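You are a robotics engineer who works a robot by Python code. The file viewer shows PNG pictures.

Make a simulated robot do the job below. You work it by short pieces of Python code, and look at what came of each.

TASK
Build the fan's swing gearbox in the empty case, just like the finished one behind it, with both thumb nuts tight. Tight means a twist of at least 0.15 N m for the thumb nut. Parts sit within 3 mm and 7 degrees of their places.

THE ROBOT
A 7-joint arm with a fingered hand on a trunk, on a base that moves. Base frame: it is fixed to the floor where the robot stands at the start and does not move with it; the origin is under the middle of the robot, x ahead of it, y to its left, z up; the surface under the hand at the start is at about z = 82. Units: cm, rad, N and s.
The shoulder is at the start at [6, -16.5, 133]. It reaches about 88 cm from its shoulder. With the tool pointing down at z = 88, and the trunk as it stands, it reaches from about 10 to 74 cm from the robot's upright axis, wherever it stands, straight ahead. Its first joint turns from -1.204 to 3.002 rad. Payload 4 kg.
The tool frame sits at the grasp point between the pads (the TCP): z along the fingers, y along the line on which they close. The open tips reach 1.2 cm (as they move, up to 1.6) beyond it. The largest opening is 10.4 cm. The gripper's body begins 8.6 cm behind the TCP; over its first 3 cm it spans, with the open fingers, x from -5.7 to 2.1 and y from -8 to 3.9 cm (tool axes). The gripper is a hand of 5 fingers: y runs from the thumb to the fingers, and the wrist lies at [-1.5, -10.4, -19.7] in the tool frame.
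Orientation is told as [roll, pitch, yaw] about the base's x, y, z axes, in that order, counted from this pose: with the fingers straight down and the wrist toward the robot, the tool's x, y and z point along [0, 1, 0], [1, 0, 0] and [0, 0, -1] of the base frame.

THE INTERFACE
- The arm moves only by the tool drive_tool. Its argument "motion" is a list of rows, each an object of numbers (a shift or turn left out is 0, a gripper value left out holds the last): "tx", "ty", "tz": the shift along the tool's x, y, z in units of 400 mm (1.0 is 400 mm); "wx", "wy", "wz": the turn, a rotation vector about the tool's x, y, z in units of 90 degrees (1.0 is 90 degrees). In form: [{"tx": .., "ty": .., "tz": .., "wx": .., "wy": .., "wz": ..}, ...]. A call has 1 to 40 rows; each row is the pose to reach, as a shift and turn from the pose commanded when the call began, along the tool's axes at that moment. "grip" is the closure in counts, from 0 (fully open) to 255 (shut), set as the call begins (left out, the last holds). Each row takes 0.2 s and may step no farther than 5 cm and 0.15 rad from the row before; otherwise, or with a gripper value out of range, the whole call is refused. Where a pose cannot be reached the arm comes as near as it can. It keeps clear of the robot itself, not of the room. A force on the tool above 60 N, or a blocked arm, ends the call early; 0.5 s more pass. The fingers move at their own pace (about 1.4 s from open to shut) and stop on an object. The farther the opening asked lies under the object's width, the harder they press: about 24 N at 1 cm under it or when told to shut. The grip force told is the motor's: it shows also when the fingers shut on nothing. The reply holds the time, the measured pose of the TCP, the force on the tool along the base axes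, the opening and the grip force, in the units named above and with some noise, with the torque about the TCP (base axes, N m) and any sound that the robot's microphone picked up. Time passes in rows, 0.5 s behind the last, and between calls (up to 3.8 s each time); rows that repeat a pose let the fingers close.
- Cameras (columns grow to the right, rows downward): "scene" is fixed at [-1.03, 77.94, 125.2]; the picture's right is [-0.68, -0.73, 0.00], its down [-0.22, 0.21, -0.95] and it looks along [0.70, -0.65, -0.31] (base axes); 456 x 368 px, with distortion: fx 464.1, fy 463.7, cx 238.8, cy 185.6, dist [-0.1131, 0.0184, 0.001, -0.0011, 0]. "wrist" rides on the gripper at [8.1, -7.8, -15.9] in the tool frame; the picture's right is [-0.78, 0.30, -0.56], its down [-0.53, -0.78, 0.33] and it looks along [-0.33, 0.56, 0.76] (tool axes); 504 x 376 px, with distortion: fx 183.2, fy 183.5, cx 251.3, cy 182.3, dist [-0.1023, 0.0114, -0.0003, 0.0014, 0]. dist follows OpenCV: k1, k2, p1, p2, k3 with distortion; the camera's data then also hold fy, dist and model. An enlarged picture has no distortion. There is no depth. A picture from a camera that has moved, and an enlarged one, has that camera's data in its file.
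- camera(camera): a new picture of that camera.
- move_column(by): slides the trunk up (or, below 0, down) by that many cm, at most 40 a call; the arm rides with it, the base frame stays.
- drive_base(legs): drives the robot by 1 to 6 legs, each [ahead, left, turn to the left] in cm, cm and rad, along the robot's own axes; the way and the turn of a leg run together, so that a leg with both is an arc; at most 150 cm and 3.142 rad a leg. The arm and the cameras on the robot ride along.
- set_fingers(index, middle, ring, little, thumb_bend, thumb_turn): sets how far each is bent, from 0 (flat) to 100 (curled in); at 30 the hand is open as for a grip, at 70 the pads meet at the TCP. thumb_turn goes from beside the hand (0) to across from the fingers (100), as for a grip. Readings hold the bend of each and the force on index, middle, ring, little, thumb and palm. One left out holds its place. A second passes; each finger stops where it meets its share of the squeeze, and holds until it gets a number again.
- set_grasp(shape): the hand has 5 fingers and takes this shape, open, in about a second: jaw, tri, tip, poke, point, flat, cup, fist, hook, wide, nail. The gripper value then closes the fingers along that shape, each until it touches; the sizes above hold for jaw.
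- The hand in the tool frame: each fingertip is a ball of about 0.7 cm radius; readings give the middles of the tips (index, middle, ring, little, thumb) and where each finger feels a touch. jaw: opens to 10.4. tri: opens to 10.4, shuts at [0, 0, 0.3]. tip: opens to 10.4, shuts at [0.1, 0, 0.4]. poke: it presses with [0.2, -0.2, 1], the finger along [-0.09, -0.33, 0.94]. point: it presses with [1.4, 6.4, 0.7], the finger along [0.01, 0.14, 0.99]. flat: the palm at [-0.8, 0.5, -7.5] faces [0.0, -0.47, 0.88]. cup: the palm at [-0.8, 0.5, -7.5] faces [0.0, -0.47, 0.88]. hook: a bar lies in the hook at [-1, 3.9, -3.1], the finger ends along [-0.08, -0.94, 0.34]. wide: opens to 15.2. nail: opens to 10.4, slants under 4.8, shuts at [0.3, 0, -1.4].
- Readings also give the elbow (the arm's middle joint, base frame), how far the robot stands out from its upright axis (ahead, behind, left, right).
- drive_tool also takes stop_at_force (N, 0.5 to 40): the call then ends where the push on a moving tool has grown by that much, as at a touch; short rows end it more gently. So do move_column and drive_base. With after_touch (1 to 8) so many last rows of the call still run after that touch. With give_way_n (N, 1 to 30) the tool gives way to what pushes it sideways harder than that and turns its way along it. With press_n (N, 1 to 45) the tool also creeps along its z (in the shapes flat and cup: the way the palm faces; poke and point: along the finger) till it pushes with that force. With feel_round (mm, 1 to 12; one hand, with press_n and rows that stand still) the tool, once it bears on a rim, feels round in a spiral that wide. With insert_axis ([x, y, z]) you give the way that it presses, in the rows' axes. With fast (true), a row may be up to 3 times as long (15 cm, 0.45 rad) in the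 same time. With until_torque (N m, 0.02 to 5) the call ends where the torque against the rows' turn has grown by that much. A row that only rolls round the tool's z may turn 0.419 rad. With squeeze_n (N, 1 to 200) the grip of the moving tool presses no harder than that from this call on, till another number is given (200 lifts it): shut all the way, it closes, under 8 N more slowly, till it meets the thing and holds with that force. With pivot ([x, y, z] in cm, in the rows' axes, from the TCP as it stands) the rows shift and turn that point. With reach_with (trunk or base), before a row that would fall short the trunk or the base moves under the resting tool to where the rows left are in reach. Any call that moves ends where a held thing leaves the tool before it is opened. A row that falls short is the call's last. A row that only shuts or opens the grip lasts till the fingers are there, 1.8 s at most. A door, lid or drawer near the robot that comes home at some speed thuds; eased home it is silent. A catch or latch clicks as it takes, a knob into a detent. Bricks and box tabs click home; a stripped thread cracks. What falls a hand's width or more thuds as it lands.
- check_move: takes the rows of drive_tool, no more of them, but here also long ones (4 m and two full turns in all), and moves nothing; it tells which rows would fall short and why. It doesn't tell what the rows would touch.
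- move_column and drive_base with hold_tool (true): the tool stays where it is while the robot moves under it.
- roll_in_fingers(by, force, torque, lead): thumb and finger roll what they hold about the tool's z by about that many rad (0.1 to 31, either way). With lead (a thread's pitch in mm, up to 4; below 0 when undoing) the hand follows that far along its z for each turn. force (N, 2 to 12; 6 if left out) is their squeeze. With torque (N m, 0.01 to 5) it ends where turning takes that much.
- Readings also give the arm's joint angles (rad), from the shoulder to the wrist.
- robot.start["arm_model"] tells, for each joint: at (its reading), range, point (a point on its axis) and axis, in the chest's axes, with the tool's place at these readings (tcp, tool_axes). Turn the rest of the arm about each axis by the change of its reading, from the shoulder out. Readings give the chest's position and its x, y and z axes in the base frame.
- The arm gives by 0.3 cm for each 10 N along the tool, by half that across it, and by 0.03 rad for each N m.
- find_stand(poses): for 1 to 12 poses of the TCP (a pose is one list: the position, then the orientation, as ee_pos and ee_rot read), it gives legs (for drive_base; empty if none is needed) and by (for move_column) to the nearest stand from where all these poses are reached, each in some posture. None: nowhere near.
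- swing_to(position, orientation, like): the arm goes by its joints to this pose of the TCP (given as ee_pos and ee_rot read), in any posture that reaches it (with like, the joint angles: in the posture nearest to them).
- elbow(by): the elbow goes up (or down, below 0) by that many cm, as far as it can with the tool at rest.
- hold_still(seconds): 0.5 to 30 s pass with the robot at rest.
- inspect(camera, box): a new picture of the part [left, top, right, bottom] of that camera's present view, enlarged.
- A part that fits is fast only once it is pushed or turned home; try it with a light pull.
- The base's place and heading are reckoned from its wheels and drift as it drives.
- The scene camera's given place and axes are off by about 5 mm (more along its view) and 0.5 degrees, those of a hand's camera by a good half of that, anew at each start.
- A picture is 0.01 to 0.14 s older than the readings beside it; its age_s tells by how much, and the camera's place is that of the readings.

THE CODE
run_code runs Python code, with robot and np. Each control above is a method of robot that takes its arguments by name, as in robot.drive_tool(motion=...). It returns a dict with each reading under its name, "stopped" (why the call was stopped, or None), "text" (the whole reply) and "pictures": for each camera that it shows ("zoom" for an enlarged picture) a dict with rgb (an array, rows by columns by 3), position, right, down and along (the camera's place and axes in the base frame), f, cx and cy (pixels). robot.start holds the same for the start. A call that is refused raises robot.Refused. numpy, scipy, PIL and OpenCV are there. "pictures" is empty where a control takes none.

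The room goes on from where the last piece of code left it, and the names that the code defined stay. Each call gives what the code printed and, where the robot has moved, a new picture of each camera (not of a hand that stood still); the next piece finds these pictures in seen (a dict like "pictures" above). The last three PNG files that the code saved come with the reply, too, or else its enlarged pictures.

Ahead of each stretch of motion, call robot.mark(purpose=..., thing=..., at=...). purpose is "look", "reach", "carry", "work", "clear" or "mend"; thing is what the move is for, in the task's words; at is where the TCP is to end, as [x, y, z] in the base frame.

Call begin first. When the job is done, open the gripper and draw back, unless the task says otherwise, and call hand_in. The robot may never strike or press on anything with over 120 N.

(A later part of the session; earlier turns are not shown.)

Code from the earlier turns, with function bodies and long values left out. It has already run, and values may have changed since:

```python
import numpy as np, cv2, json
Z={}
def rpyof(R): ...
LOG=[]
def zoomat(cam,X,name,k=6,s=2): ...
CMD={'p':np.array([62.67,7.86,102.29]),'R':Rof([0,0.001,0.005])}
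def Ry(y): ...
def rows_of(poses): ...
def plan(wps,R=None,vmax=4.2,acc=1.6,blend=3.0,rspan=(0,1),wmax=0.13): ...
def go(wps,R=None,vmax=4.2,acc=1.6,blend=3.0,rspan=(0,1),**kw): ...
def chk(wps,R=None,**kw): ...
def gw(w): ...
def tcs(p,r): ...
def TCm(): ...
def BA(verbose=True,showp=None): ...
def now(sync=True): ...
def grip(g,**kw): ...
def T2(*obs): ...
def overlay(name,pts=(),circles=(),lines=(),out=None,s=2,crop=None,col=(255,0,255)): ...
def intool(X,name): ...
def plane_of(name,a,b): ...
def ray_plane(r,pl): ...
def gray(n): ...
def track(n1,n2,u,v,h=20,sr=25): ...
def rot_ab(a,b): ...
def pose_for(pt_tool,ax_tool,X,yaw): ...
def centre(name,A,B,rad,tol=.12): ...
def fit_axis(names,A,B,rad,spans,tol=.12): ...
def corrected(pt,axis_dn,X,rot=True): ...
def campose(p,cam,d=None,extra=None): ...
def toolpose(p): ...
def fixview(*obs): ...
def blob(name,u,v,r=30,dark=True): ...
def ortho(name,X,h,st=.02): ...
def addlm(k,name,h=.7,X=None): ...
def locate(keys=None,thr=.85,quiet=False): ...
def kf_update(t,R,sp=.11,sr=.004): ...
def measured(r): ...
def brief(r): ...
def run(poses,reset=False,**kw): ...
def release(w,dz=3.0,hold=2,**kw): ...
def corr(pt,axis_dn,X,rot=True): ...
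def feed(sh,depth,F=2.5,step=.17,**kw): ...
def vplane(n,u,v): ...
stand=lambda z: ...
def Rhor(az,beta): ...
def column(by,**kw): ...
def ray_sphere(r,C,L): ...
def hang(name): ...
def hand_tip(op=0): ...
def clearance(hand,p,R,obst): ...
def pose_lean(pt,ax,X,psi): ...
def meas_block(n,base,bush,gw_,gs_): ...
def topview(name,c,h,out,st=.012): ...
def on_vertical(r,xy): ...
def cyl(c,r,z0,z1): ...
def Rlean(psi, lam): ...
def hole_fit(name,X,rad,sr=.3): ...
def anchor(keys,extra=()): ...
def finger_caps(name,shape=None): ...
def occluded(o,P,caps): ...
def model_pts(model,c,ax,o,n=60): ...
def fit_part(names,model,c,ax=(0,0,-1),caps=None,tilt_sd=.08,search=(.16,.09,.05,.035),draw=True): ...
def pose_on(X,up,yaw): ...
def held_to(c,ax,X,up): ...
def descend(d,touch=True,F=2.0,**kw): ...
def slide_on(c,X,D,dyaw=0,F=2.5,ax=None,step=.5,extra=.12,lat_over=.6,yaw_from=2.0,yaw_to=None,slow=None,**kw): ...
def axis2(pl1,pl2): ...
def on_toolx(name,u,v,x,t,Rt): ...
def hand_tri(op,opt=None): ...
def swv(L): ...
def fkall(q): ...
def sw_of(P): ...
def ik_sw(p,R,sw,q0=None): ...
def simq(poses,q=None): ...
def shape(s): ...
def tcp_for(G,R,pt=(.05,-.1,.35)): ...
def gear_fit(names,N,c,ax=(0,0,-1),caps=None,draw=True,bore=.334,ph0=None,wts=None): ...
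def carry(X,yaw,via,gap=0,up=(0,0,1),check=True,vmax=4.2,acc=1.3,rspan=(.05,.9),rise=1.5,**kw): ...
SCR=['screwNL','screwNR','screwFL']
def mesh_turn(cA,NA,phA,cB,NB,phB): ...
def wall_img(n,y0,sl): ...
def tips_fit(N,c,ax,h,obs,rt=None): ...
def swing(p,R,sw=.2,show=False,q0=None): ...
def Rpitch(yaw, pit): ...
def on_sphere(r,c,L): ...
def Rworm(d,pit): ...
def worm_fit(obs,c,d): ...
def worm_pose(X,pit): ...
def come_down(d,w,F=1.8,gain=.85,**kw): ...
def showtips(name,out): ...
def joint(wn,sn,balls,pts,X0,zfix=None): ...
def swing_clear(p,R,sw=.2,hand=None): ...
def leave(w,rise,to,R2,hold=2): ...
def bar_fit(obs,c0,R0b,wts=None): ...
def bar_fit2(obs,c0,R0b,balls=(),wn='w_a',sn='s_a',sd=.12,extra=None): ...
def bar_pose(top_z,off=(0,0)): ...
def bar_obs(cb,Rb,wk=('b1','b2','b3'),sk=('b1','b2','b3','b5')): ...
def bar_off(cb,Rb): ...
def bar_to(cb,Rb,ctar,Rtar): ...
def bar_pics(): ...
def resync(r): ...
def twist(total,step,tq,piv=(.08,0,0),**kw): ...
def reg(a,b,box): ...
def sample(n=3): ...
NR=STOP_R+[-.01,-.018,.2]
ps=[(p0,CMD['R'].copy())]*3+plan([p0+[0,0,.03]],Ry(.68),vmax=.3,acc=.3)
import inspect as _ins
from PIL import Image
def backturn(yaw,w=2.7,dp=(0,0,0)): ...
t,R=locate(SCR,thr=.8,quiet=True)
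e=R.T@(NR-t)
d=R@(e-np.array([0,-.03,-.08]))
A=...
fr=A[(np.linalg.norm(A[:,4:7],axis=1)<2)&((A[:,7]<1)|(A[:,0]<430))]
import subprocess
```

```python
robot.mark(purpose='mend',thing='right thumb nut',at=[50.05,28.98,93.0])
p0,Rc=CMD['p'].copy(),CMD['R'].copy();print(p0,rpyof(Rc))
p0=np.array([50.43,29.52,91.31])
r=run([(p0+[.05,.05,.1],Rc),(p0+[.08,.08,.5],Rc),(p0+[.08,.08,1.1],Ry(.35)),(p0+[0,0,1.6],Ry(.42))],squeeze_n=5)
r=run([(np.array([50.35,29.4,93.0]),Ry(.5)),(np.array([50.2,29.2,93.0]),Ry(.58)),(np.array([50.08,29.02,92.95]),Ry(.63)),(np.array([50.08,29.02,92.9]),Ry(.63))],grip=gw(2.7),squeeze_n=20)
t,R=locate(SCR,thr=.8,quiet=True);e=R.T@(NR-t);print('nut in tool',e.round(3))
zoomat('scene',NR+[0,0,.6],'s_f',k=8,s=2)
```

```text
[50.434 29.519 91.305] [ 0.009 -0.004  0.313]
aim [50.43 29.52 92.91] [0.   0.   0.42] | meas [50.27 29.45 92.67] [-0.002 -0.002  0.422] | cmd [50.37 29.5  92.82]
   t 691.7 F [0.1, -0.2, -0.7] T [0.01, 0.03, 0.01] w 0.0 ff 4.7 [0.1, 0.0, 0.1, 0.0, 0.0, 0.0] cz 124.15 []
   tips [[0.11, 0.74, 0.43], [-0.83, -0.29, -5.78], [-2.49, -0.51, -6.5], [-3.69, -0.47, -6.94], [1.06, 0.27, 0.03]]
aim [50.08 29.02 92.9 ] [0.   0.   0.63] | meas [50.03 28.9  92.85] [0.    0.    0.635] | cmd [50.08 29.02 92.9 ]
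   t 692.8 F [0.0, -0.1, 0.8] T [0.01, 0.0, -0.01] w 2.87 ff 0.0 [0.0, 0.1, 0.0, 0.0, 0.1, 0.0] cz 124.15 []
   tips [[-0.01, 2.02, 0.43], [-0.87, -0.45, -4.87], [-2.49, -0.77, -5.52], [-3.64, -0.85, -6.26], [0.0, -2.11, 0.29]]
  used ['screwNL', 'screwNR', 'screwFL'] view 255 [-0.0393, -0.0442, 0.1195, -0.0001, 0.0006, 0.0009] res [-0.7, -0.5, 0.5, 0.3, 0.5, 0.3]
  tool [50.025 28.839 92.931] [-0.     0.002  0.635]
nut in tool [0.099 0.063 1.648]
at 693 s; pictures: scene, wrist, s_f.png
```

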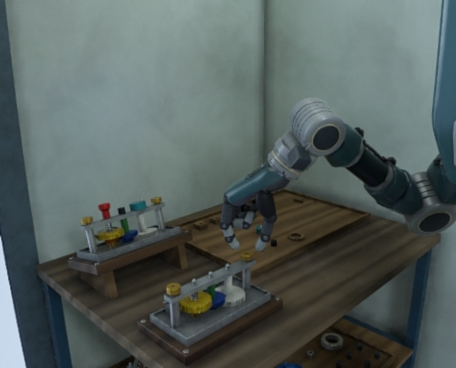

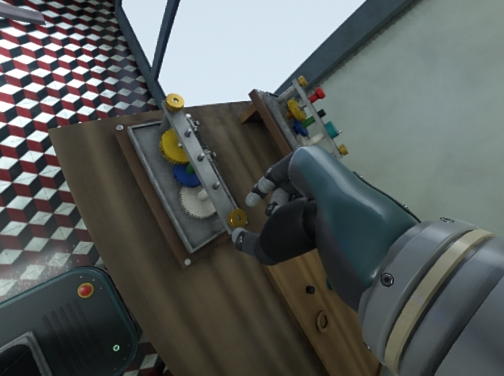

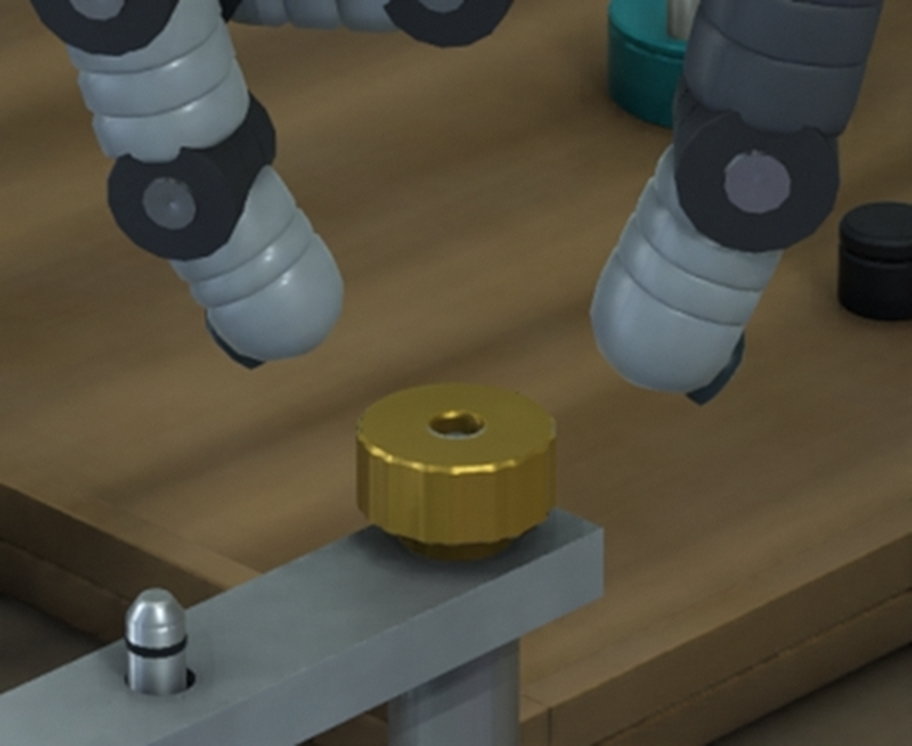

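```python
robot.mark(purpose='work',thing='right thumb nut',at=[50.02,28.95,91.2])
d=R@(e-np.array([.06,-.03,-.08]));print(d)
r=come_down(d,2.7,gain=.8)
t,R=locate(SCR,thr=.8,quiet=True);e=R.T@(NR-t);print('nut in tool',e.round(3))
```

```text
[ 0.05   0.084 -1.728]
aim [50.12 29.09 91.17] [0.   0.   0.63] | meas [49.97 28.92 91.07] [-0.001  0.001  0.633] | cmd [50.08 29.04 91.14]
   t 694.3 F [-0.1, 0.2, 0.0] T [0.01, -0.01, 0.02] w 2.89 ff 0.1 [0.0, 0.0, 0.0, 0.0, 0.0, 0.0] cz 124.15 []
   tips [[-0.01, 2.02, 0.43], [-0.87, -0.45, -4.87], [-2.49, -0.77, -5.52], [-3.64, -0.85, -6.26], [0.0, -2.11, 0.29]]
  used ['screwNL', 'screwNR'] view 256 [-0.0024, -0.1009, 0.0899, -0.0023, -0.0005, 0.0016] res [-0.3, -0.2, 0.6, 0.3]
  tool [50.012 28.879 91.154] [-0.001  0.002  0.635]
nut in tool [ 0.058  0.047 -0.129]
at 694 s; pictures: scene, wrist, 2475_zoom.png, 2477_zoom.png, 2479_zoom.png
```

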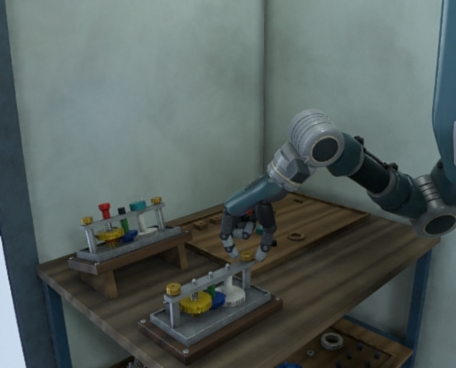

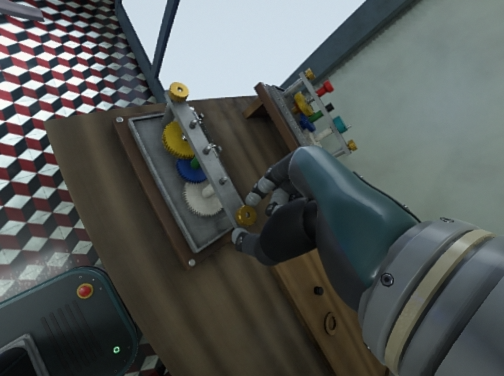

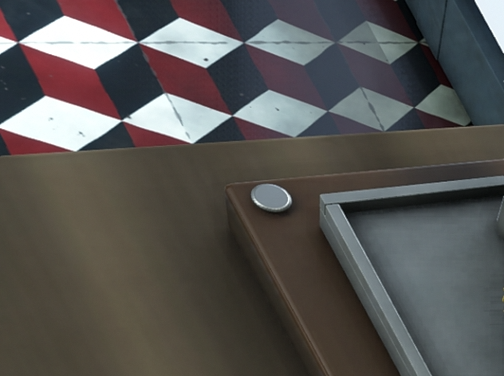

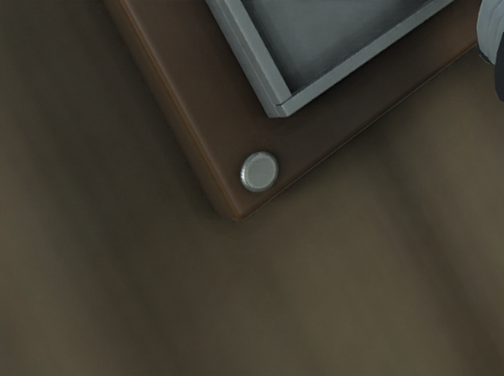

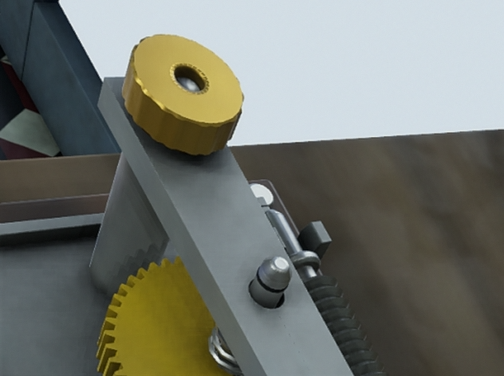

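```python
def status(tag,ref=None,c=None):
    c=NR if c is None else c
    r=LOG[-1];Rc=CMD['R'];F=np.array(r.get('mean force',r['force']));T=np.array(r['fingertips'])
    print(tag,'F tool',(Rc.T@F).round(1),'Tz',r['torque'][2],'tips x',T[0,0],T[4,0],'ff',r['finger forces'][0],r['finger forces'][4],'pos',r['ee_pos'],r['ee_rot'][2])
    zoomat('scene',c-[0,0,.4],tag,k=12,s=0)
    if ref:
        im=np.vstack([Z[n]['rgb'][120:270,130:320] for n in (ref,tag)]);Image.fromarray(im).resize((190*4,300*4),Image.BICUBIC).save('cmp.png')
p=CMD['p']+R@np.array([0,.06,0])+[0,0,.03]
r=run([(p,CMD['R'])]*2,grip=255,squeeze_n=7)
T=np.array(r['fingertips'])
if max(abs(T[0,0]),abs(T[4,0]))<.2 and abs(r['force'][2])<2.5:
    r=run([(CMD['p'].copy(),CMD['R'])]*5,grip=255,squeeze_n=200);status('s_g0')
    T=np.array(r['fingertips'])
    if max(abs(T[0,0]),abs(T[4,0]))<.25:
        r=twist(.15,.03,.27,piv=(0,0,0));sample(1);status('s_g1','s_g0')
```

```text
aim [50.13 29.08 91.17] [-0.     0.     0.631] | meas [49.98 28.96 91.06] [-0.     0.001  0.634] | cmd [50.13 29.08 91.17]
   t 695.6 F [1.0, 0.0, -0.9] T [0.02, 0.0, 0.01] w 2.09 ff 7.2 [5.7, 0.0, 0.0, 0.0, 4.9, 0.0] cz 124.15 ['touch: [[0.02, 1.07, 0.3], -, -, -, [0.12, -0.95, 0.18]]']
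   tips [[0.02, 1.61, 0.31], [-0.79, -0.43, -5.01], [-2.52, -0.71, -5.86], [-3.58, -0.81, -6.51], [0.03, -1.56, 0.29]]
aim [50.13 29.08 91.17] [-0.     0.     0.631] | meas [50.02 28.98 91.06] [0.    0.001 0.635] | cmd [50.13 29.08 91.17]
   t 697.1 F [0.4, 2.0, -0.3] T [0.0, -0.04, -0.01] w 1.71 ff 23.8 [21.1, 0.0, 0.0, 0.1, 19.9, 0.1] cz 124.15 ['mean force: [0.5, 1.15, 0.11]', 'touch: [[0.06, 1.06, 0.31], -, -, -, [0.09, -1.04, 0.21]]']
   tips [[0.04, 1.41, 0.28], [-0.73, -0.27, -5.77], [-2.46, -0.33, -6.57], [-3.69, -0.53, -6.98], [-0.07, -1.52, 0.18]]
s_g0 F tool [ 0.6  1.1 -0.1] Tz -0.01 tips x 0.04 -0.07 ff 21.1 19.9 pos [49.97, 28.93, 91.06] 0.635
meas [50.09 28.8  91.11] [0.004 0.002 0.486]
   t 698.4 F [1.1, -3.3, 0.0] T [0.02, -0.03, 0.01] w 1.66 ff 24.0 [20.4, 0.1, 0.0, 0.0, 21.2, 0.0] cz 124.14 ['touch: [[0.07, 1.15, 0.29], -, -, -, [0.13, -0.93, 0.19]]']
   tips [[0.04, 1.41, 0.28], [-0.73, -0.27, -5.77], [-2.46, -0.33, -6.57], [-3.69, -0.53, -6.98], [-0.07, -1.4, 0.2]]
698.9 T [0.0, -0.02, 0.02] F [0.94, -2.16, -0.27] [20.5, 0.0, 0.0, 0.0, 21.2, 0.0] [[0.04, 1.41, 0.28], [-0.73, -0.27, -5.77], [-0.07, -1.4, 0.2]] ['touch: [[0.06, 1.05, 0.26], -, -, -, [-0.02, -0.93, 0.24]]']
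s_g1 F tool [-2.3 -0.2  0.3] Tz 0.02 tips x 0.04 -0.07 ff 20.5 21.2 pos [50.11, 28.81, 91.04] 0.486
at 699 s; pictures: scene, wrist, cmp.png
```

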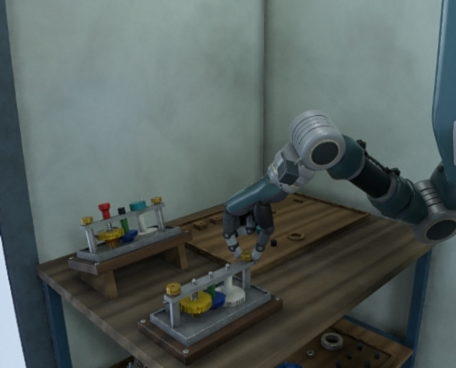

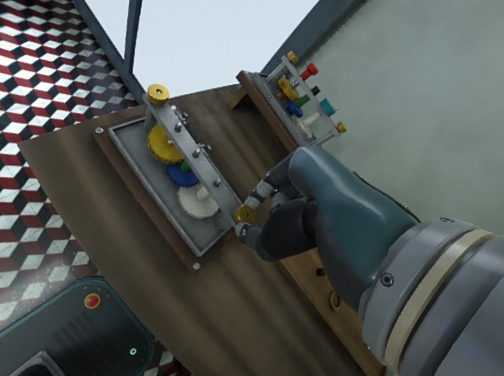

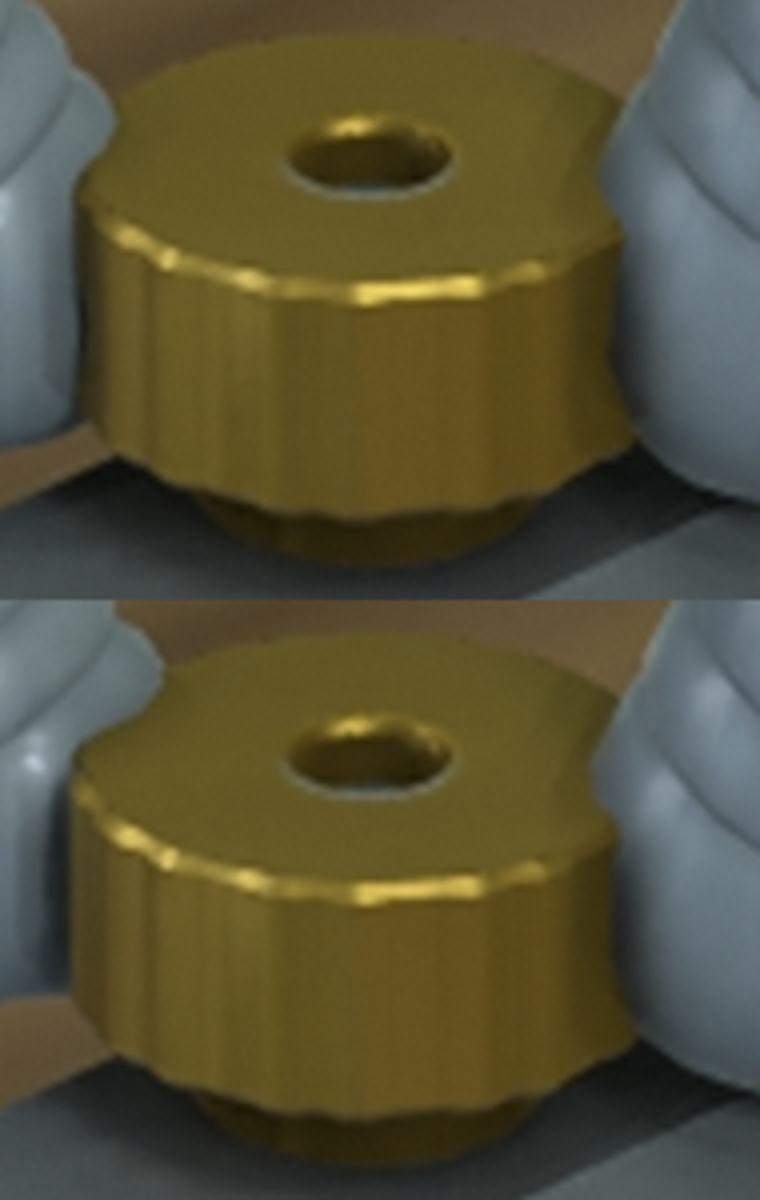

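```python
am=robot.start['arm_model']
for j in am['joints'] if isinstance(am,dict) and 'joints' in am else am: print(j)
print(LOG[-1]['joint angles'],LOG[-1]['elbow'],LOG[-1]["joints allow a turn about the tool's z of"])
ps=[(CMD['p'].copy(),Ry(y)) for y in np.arange(.38,-.45,-.1)]
print(robot.check_move(motion=rows_of(ps))['text'])
for (p_,R_),q in zip(ps,simq(ps)): print(rpyof(R_)[2].round(2),q.round(2),fkall(q)[0][3].round(1))
zoomat('wrist',NR-[0,0,.4],'w_g1',k=6,s=2)
```

```text
at
range
point
axis
slides
tcp
tool_axes
Traceback (most recent call last):
  File "code314", line 3, in <module>
    print(LOG[-1]['joint angles'],LOG[-1]['elbow'],LOG[-1]["joints allow a turn about the tool's z of"])
                                                   ~~~~~~~^^^^^^^^^^^^^^^^^^^^^^^^^^^^^^^^^^^^^^^^^^^^^
KeyError: "joints allow a turn about the tool's z of"
at 699 s; pictures: none, as the robot has not moved
```

```python
print(am['range'])
print(LOG[-1]['text'])
ps=[(CMD['p'].copy(),Ry(y)) for y in np.arange(.38,-.45,-.1)]
print(robot.check_move(motion=rows_of(ps))['text'])
for (p_,R_),q in zip(ps,simq(ps)): print(rpyof(R_)[2].round(2),q.round(2),fkall(q)[0][3].round(1))
zoomat('wrist',NR-[0,0,.4],'w_g1',k=6,s=2)
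```

```text
[[-1.15192, 2.96706], [-0.40143, 2.56563], [-2.56563, 2.56563], [0.03491, 2.51327], [-2.86234, 2.86234], [-2.00713, 2.00713], [-3.00197, 3.00197]]
t: 698.9
ee_pos: [50.11, 28.81, 91.04]
ee_rot: [0.004, 0.003, 0.486]
force: [0.4, -2.5, 0.3]
mean force: [0.94, -2.16, -0.27]
torque: [0.0, -0.02, 0.02]
gripper_width: 1.65
finger_force: 24.0
shape: tip
bend: [65.0, 100.0, 100.0, 100.0, 63.0, 100.0]
finger forces: [20.5, 0.0, 0.0, 0.0, 21.2, 0.0]
fingertips: [[0.04, 1.41, 0.28], [-0.73, -0.27, -5.77], [-2.46, -0.33, -6.57], [-3.69, -0.53, -6.98], [-0.07, -1.4, 0.2]]
touch: [[0.06, 1.05, 0.26], -, -, -, [-0.02, -0.93, 0.24]]
joint angles: [0.482, 0.143, -1.038, 2.101, 0.122, -1.677, 0.677]
elbow: [33.77, -3.91, 94.72]
trunk travel left (down, up): [-73.6, 17.4]
robot x, y, heading: [11.16, 15.65, 0.01]
stands out: [44.4, 24.0, 24.0, 27.4]
chest position: [11.13, 15.58, 124.14]
chest axes: [[1.0, 0.0061, -0.0021], [-0.0061, 1.0, 0.0014], [0.0021, -0.0014, 1.0]]
every row is in reach
fingertips at the last pose, as now bent (base frame): [[51.3, 28.4, 90.9], [49.5, 28.4, 97.0], [48.7, 26.9, 97.8], [48.1, 25.8, 98.2], [48.7, 29.4, 91.0]]
0.38 [ 0.47  0.11 -1.04  2.08  0.05 -1.73  0.75] [33.3 -2.6 94.3]
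0.28 [ 0.46  0.08 -1.05  2.07 -0.02 -1.78  0.82] [33.  -1.5 94.1]
0.18 [ 0.45  0.05 -1.06  2.06 -0.09 -1.83  0.88] [32.7 -0.4 93.9]
0.08 [ 0.44  0.01 -1.07  2.04 -0.16 -1.88  0.95] [32.3  0.7 93.8]
-0.02 [ 0.43 -0.02 -1.07  2.01 -0.22 -1.93  1.01] [32.1  1.8 93.7]
-0.12 [ 0.43 -0.05 -1.07  1.98 -0.27 -1.98  1.07] [31.8  2.9 93.7]
-0.22 [ 0.42 -0.09 -1.07  1.95 -0.33 -2.03  1.13] [31.5  4.  93.7]
-0.32 [ 0.41 -0.12 -1.07  1.92 -0.38 -2.07  1.19] [31.3  5.2 93.8]
-0.42 [ 0.41 -0.15 -1.06  1.88 -0.42 -2.11  1.24] [31.1  6.3 93.9]
at 699 s; pictures: scene, wrist, w_g1.png
```

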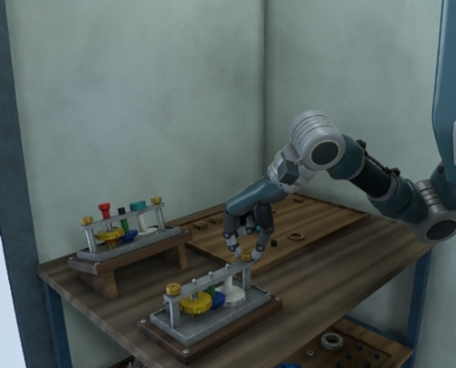

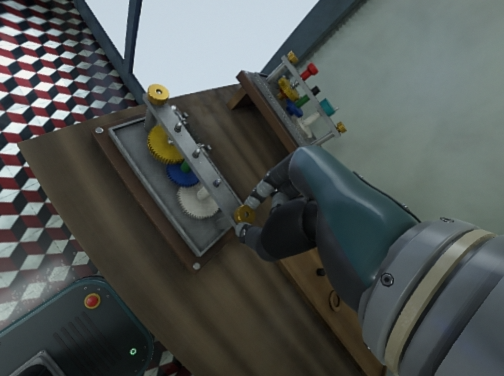

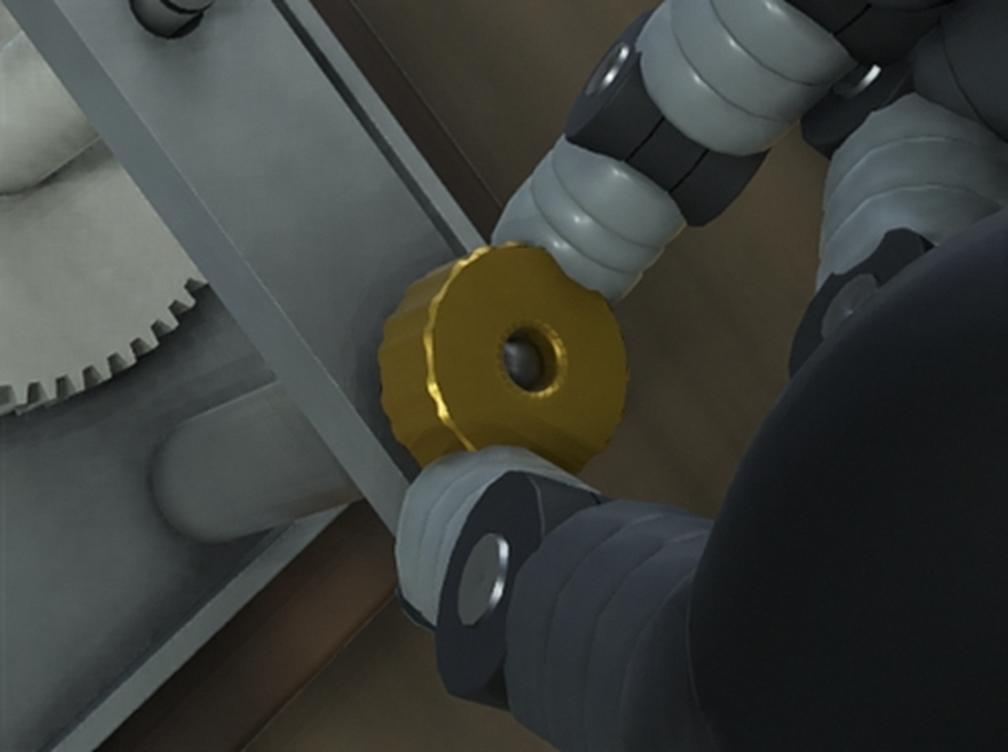

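```python
r=twist(.13,.03,.27,piv=(0,1.3,0));sample(1);status('s_g2','s_g1')
```

```text
meas [49.96 28.92 91.08] [-0.002 -0.001  0.358]
   t 700.2 F [1.9, -3.5, -0.7] T [-0.02, -0.02, 0.08] w 1.63 ff 23.9 [20.7, 0.1, 0.0, 0.0, 22.9, 0.1] cz 124.14 ['touch: [[0.06, 1.15, 0.3], -, -, -, [-0.04, -0.98, 0.19]]']
   tips [[0.04, 1.41, 0.28], [-0.73, -0.27, -5.77], [-2.46, -0.33, -6.57], [-3.69, -0.53, -6.98], [-0.22, -1.4, 0.2]]
700.7 T [-0.01, -0.05, 0.11] F [0.97, -4.68, -0.05] [20.4, 0.1, 0.1, 0.0, 22.8, 0.0] [[0.14, 1.38, 0.31], [-0.73, -0.27, -5.77], [-0.22, -1.4, 0.2]] ['touch: [[0.14, 1.13, 0.29], -, -, -, [-0.08, -1.0, 0.14]]']
s_g2 F tool [-4.7 -0.7  0.1] Tz 0.11 tips x 0.14 -0.22 ff 20.4 22.8 pos [49.99, 28.91, 91.05] 0.359
at 701 s; pictures: scene, wrist, cmp.png
```

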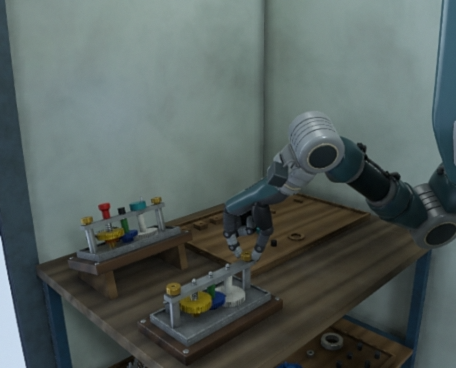

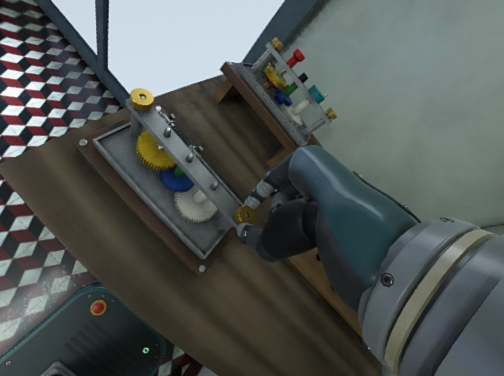

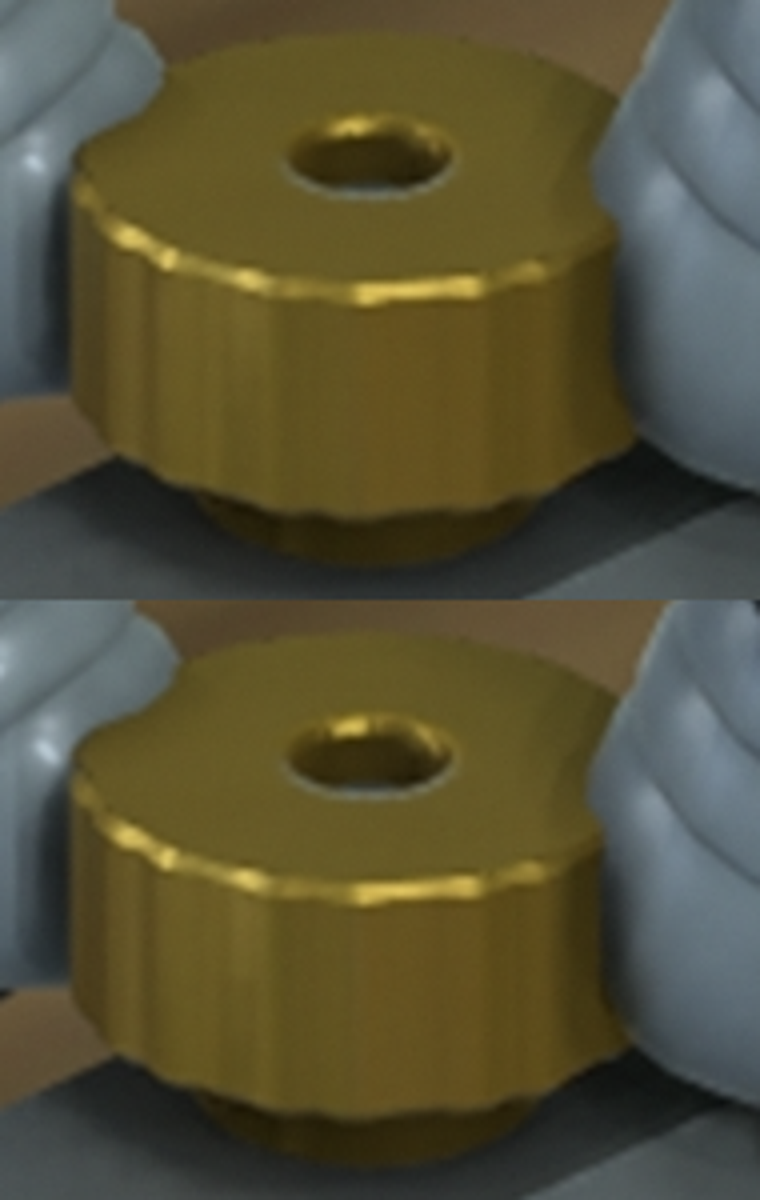

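```python
r=twist(.08,.02,.27,piv=(0,-.6,0),grip=255,squeeze_n=200);sample(2);status('s_g3','s_g2')
```

```text
meas [49.91 29.02 91.17] [-0.004  0.001  0.28 ]
   t 701.9 F [0.7, -1.8, -0.2] T [-0.02, -0.01, 0.15] w 1.63 ff 23.9 [21.0, 0.1, 0.0, 0.1, 20.7, 0.1] cz 124.12 ['touch: [[-0.06, 1.08, 0.33], -, -, -, [0.28, -1.07, 0.21]]']
   tips [[-0.04, 1.4, 0.27], [-0.73, -0.27, -5.77], [-2.46, -0.33, -6.57], [-3.69, -0.53, -6.98], [0.3, -1.24, 0.2]]
702.4 T [0.02, -0.01, 0.12] F [0.9, -2.11, 0.03] [21.0, 0.1, 0.0, 0.1, 20.9, 0.0] [[-0.04, 1.4, 0.27], [-0.73, -0.27, -5.77], [0.3, -1.24, 0.2]] ['touch: [[0.01, 1.23, 0.27], -, -, -, [0.31, -1.02, 0.2]]']
702.9 T [0.0, -0.01, 0.11] F [0.62, -2.57, 0.0] [21.1, 0.0, 0.0, 0.1, 21.2, 0.0] [[-0.04, 1.4, 0.27], [-0.73, -0.27, -5.77], [0.21, -1.37, 0.2]] ['touch: [[-0.03, 1.09, 0.29], -, -, -, [0.19, -0.99, 0.14]]']
s_g3 F tool [-2.6 -0.1  0. ] Tz 0.11 tips x -0.04 0.21 ff 21.1 21.2 pos [49.88, 29.04, 91.19] 0.279
at 703 s; pictures: scene, wrist, cmp.png
```

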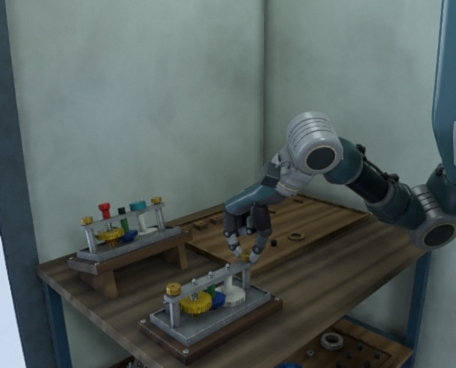

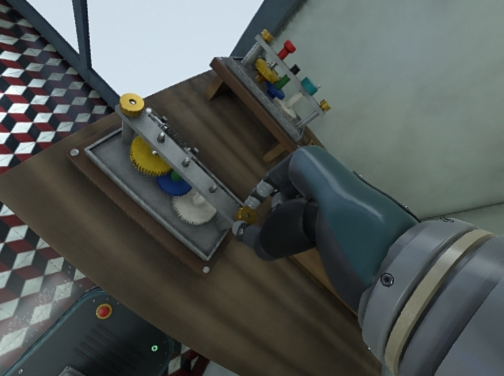

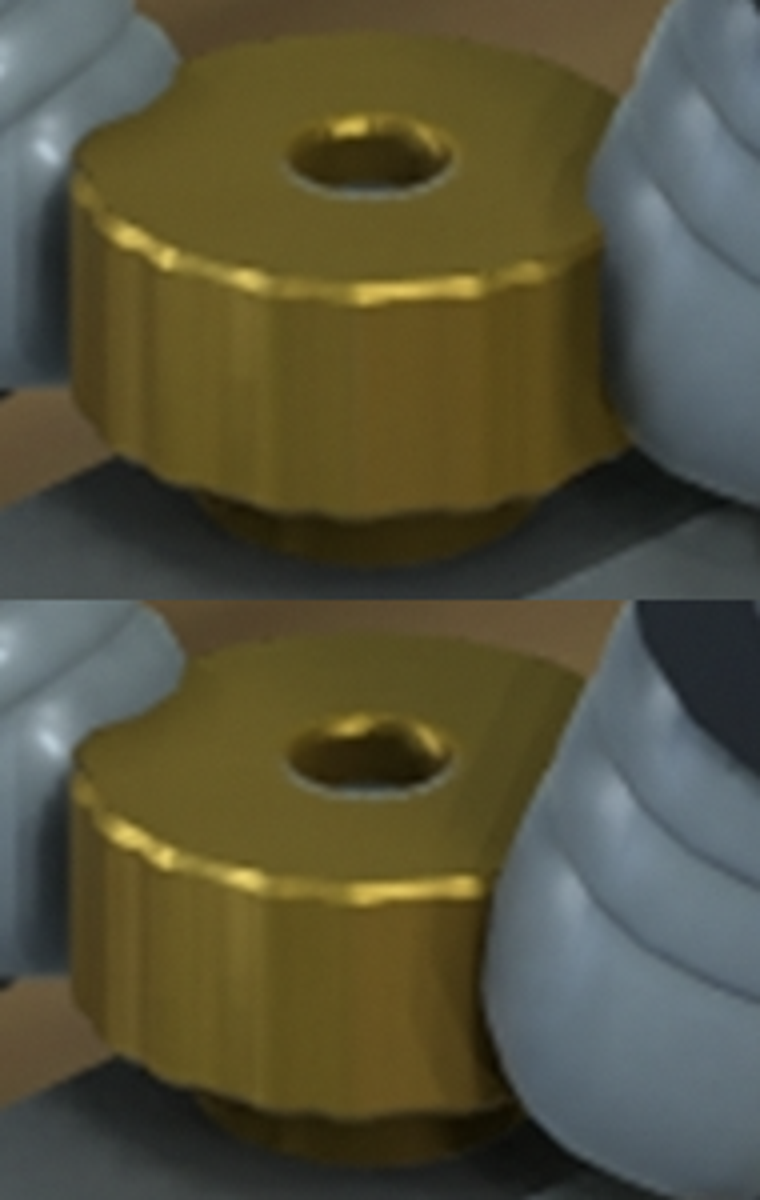

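```python
r=twist(.12,.02,.27,piv=(0,-.3,0));sample(1);status('s_g4','s_g3')
```

```text
meas [49.96 29.03 91.18] [0.001 0.001 0.158]
   t 704.4 F [-1.8, 0.9, 0.1] T [-0.01, -0.01, 0.15] w 1.55 ff 23.5 [21.0, 0.0, 0.0, 0.0, 22.7, 0.0] cz 124.19 ['touch: [[0.02, 1.12, 0.38], -, -, -, [0.11, -1.01, 0.2]]']
   tips [[-0.04, 1.4, 0.27], [-0.73, -0.27, -5.77], [-2.46, -0.33, -6.57], [-3.69, -0.53, -6.98], [0.03, -1.39, 0.19]]
704.9 T [0.0, -0.01, 0.13] F [-2.51, 0.67, -0.12] [21.1, 0.0, 0.0, 0.0, 22.9, 0.0] [[-0.04, 1.4, 0.27], [-0.73, -0.27, -5.77], [0.03, -1.39, 0.19]] ['touch: [[0.0, 1.11, 0.27], -, -, -, [0.12, -1.07, 0.23]]']
s_g4 F tool [ 1.  -2.4  0.1] Tz 0.13 tips x -0.04 0.03 ff 21.1 22.9 pos [50.04, 28.96, 91.16] 0.157
at 705 s; pictures: scene, wrist, cmp.png
```

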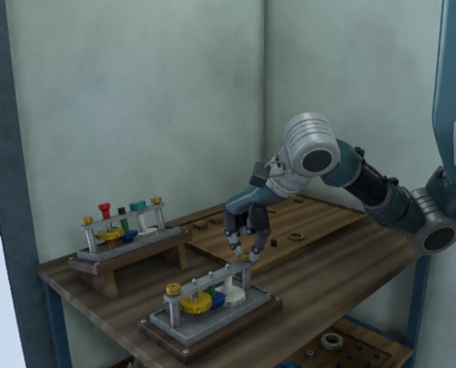

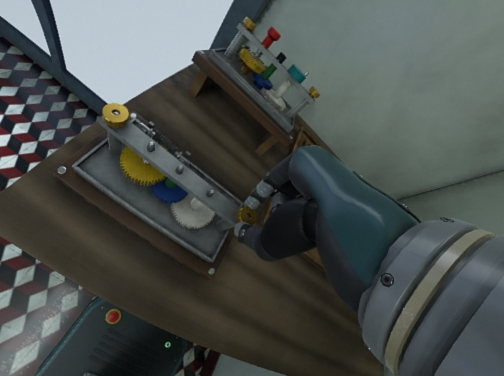

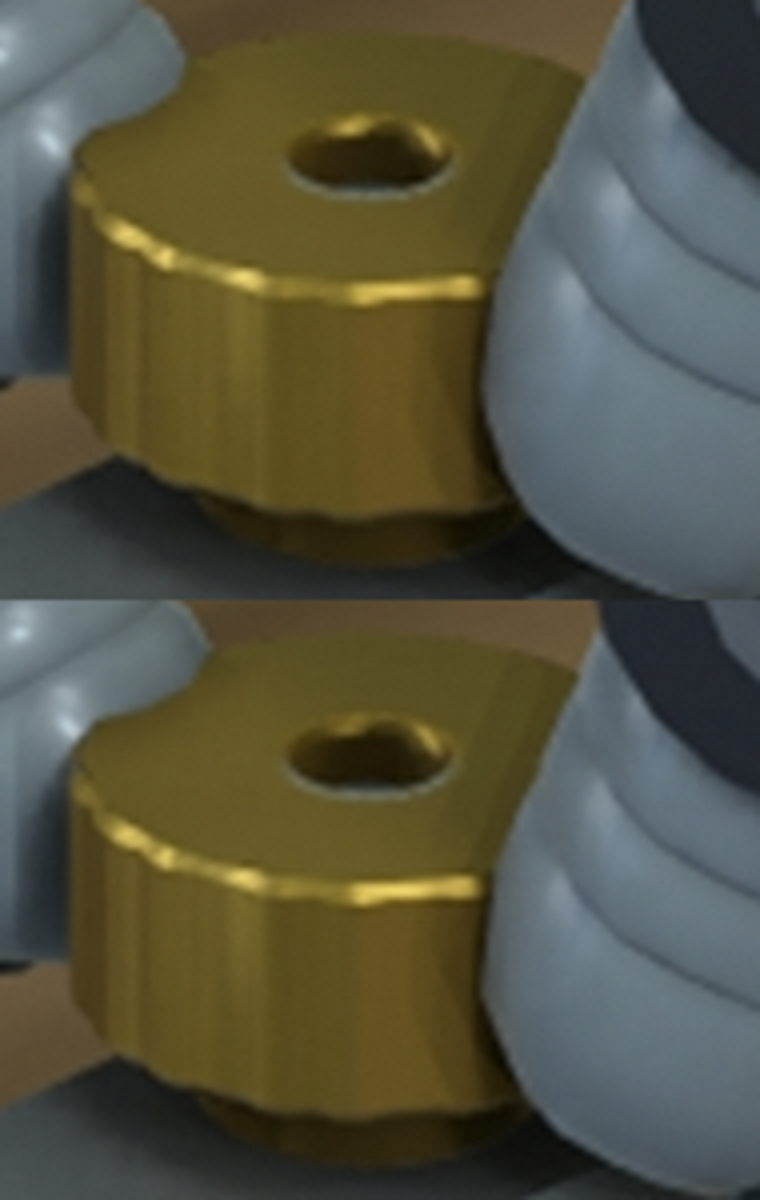

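```python
r=twist(.1,.02,.27,piv=(0,0,0));sample(1);status('s_g5','s_g4');print(LOG[-1]['joint angles'])
```

```text
meas [50.02 29.04 91.11] [0.001 0.    0.064]
   t 706.3 F [-0.3, 2.6, 0.5] T [0.04, -0.03, 0.12] w 1.55 ff 24.2 [23.1, 0.0, 0.1, 0.0, 23.3, 0.1] cz 124.19 ['touch: [[-0.07, 1.07, 0.28], -, -, -, [0.05, -1.12, 0.16]]']
   tips [[-0.04, 1.4, 0.27], [-0.73, -0.27, -5.77], [-2.46, -0.33, -6.57], [-3.69, -0.53, -6.98], [-0.05, -1.48, 0.18]]
706.8 T [0.01, -0.04, 0.16] F [-0.87, 2.16, 0.21] [23.2, 0.0, 0.0, 0.0, 23.6, 0.0] [[-0.04, 1.4, 0.27], [-0.73, -0.27, -5.77], [-0.05, -1.48, 0.18]] ['touch: [[0.03, 1.1, 0.27], -, -, -, [-0.05, -1.03, 0.24]]']
s_g5 F tool [ 2.2 -0.8 -0.2] Tz 0.16 tips x -0.04 -0.05 ff 23.2 23.6 pos [49.94, 29.07, 91.15] 0.061
[0.442, 0.009, -1.08, 2.037, -0.169, -1.899, 0.969]
at 707 s; pictures: scene, wrist, cmp.png
```

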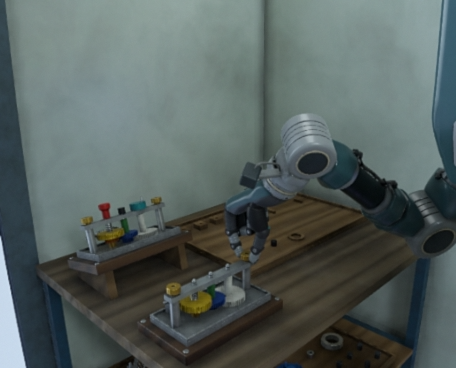

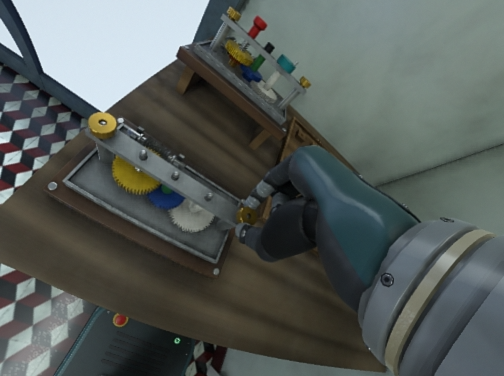

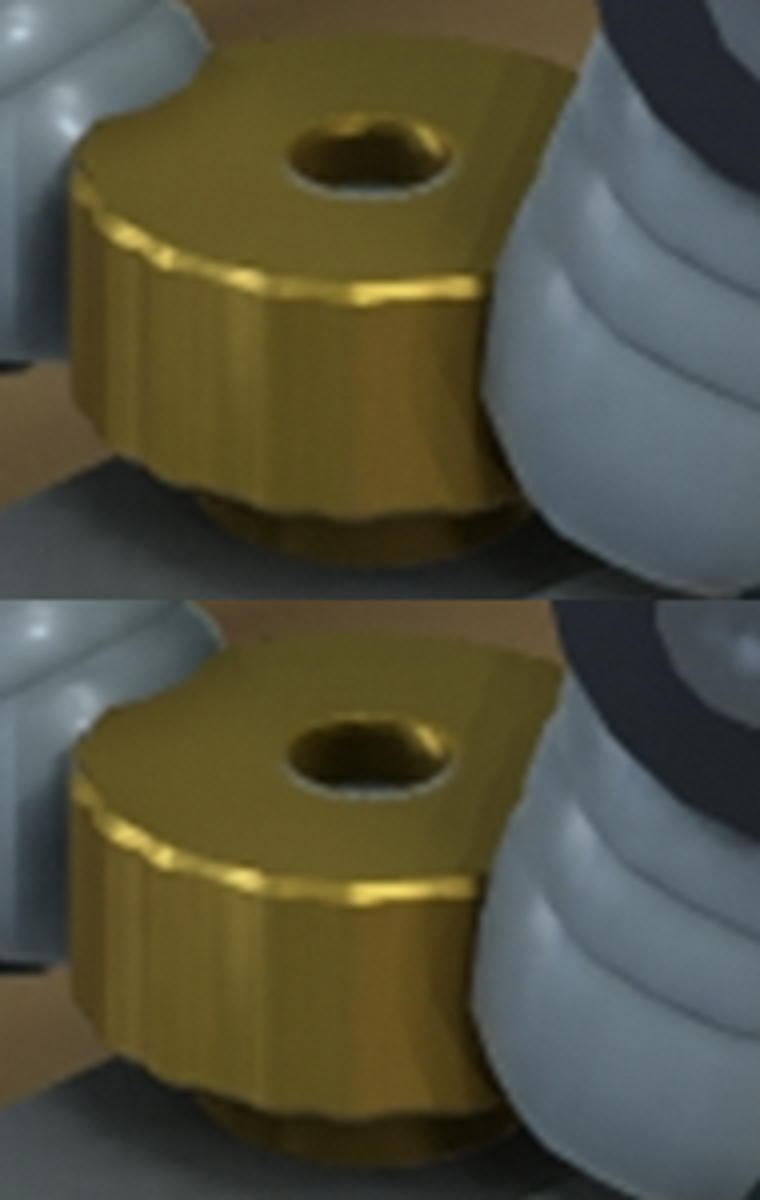

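```python
r=twist(.12,.02,.27,piv=(0,.4,0));sample(1);status('s_g6','s_g5');print(LOG[-1]['joint angles'])
```

```text
meas [50.67 29.2  91.18] [-0.    -0.008 -0.068]
   t 708.7 F [9.4, 2.9, -1.8] T [0.02, -0.02, 0.02] w 0.67 ff 24.1 [22.5, 0.1, 0.0, 0.0, 0.0, 0.1] cz 124.28 ['touch: [[0.36, 0.53, 0.04], -, -, -, -]', 'stopped in row 6: the held thing left the tool; the commanded pose is now the measured one']
   tips [[0.16, 0.8, 0.37], [-0.73, -0.27, -5.77], [-2.46, -0.33, -6.57], [-3.69, -0.53, -6.98], [1.07, 0.8, -0.5]]
709.5 T [0.04, -0.03, 0.01] F [8.81, 2.67, -1.15] [22.9, 0.0, 0.0, 0.0, 0.1, 0.0] [[0.16, 0.8, 0.37], [-0.73, -0.27, -5.77], [1.09, 0.85, -0.49]] ['touch: [[0.41, 0.66, -0.08], -, -, -, -]']
s_g6 F tool [3.3 8.6 1.2] Tz 0.01 tips x 0.16 1.09 ff 22.9 0.1 pos [50.69, 29.13, 91.15] -0.069
[0.463, -0.023, -1.101, 1.995, -0.22, -1.958, 1.075]
at 710 s; pictures: scene, wrist, cmp.png
```

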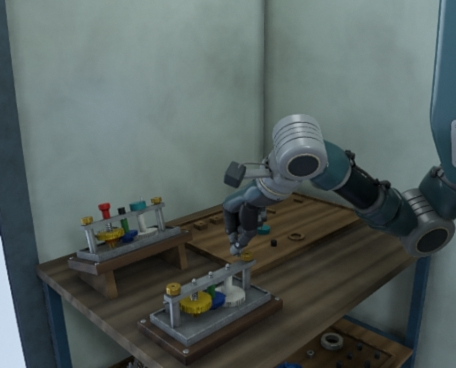

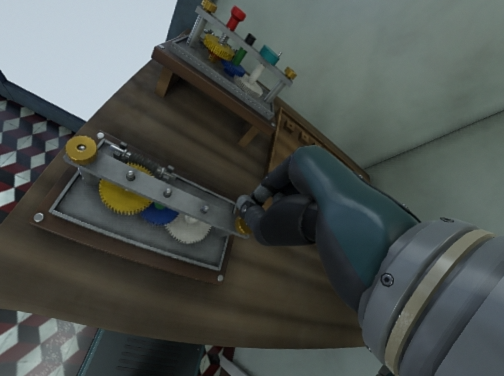

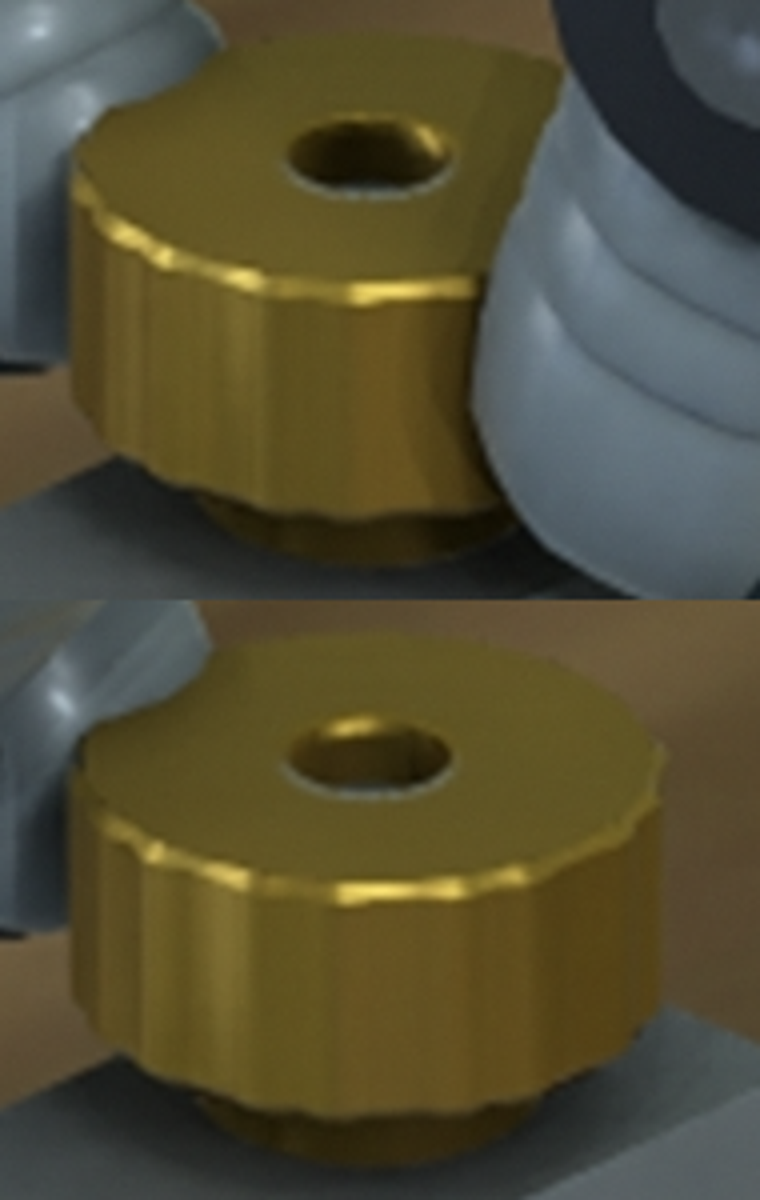

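```python
robot.mark(purpose='mend',thing='right thumb nut',at=[50.05,28.98,93.2])
p0=CMD['p'].copy();print(p0,rpyof(CMD['R']))
r=run([(p0+[.1,.03,.1],Ry(-.06)),(p0+[.15,.05,.5],Ry(-.03)),(p0+[.15,.05,1.2],Ry(.05)),(p0+[0,0,1.9],Ry(.17)),(p0+[-.2,-.05,2.2],Ry(.3))],squeeze_n=5)
r=shape('tri')
r=go([np.array([50.08,28.95,92.95])],Ry(1.0),grip=gw(2.9),squeeze_n=20)
t,R=locate(SCR,thr=.8,quiet=True);e=R.T@(NR-t);print('nut in tool',e.round(3))
zoomat('scene',NR+[0,0,.6],'s_f',k=8,s=2)
```

```text
[50.673 29.196 91.183] [-0.    -0.008 -0.068]
aim [50.47 29.15 93.38] [0.  0.  0.3] | meas [50.16 29.15 93.44] [-0.002 -0.     0.304] | cmd [50.36 29.15 93.4 ]
   t 711.1 F [-0.9, -0.3, 0.5] T [0.0, 0.0, 0.02] w 0.0 ff 4.9 [0.1, 0.0, 0.0, 0.0, 0.0, 0.1] cz 124.25 []
   tips [[0.02, 0.59, 0.37], [-0.89, -0.38, -5.27], [-2.49, -0.72, -6.09], [-3.52, -0.78, -6.68], [-0.05, -0.48, 0.23]]
   t 712.0 F [1.0, -0.4, -0.1] T [0.02, 0.03, -0.01] w 9.5 ff 0.0 [0.1, 0.1, 0.0, 0.0, 0.0, 0.0] cz 124.25 []
   tips [[0.7, 5.48, 0.47], [-0.92, 4.94, 0.38], [-2.53, -0.71, -5.77], [-3.58, -0.72, -6.36], [0.09, -5.49, 0.28]]
aim [50.08 28.95 92.95] [0. 0. 1.] | meas [49.94 28.91 92.86] [ 0.003 -0.001  1.004] | cmd [50.08 28.95 92.95]
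   t 714.2 F [0.1, 0.4, -0.2] T [0.02, -0.02, -0.03] w 2.8 ff 0.0 [0.0, 0.1, 0.0, 0.0, 0.1, 0.0] cz 124.15 []
   tips [[0.88, 2.17, 0.38], [-0.89, 2.09, 0.39], [-2.48, -0.71, -5.51], [-3.54, -0.85, -6.18], [0.02, -2.17, 0.34]]
  used ['screwNL', 'screwNR'] view 274 [0.0183, -0.0954, 0.0776, -0.0013, -0.0009, 0.0006] res [-0.1, -0.4, 0.3, 0.5]
  tool [49.957 28.799 92.93 ] [ 0.001 -0.001  1.005]
nut in tool [0.033 0.161 1.647]
at 714 s; pictures: scene, wrist, s_f.png
```

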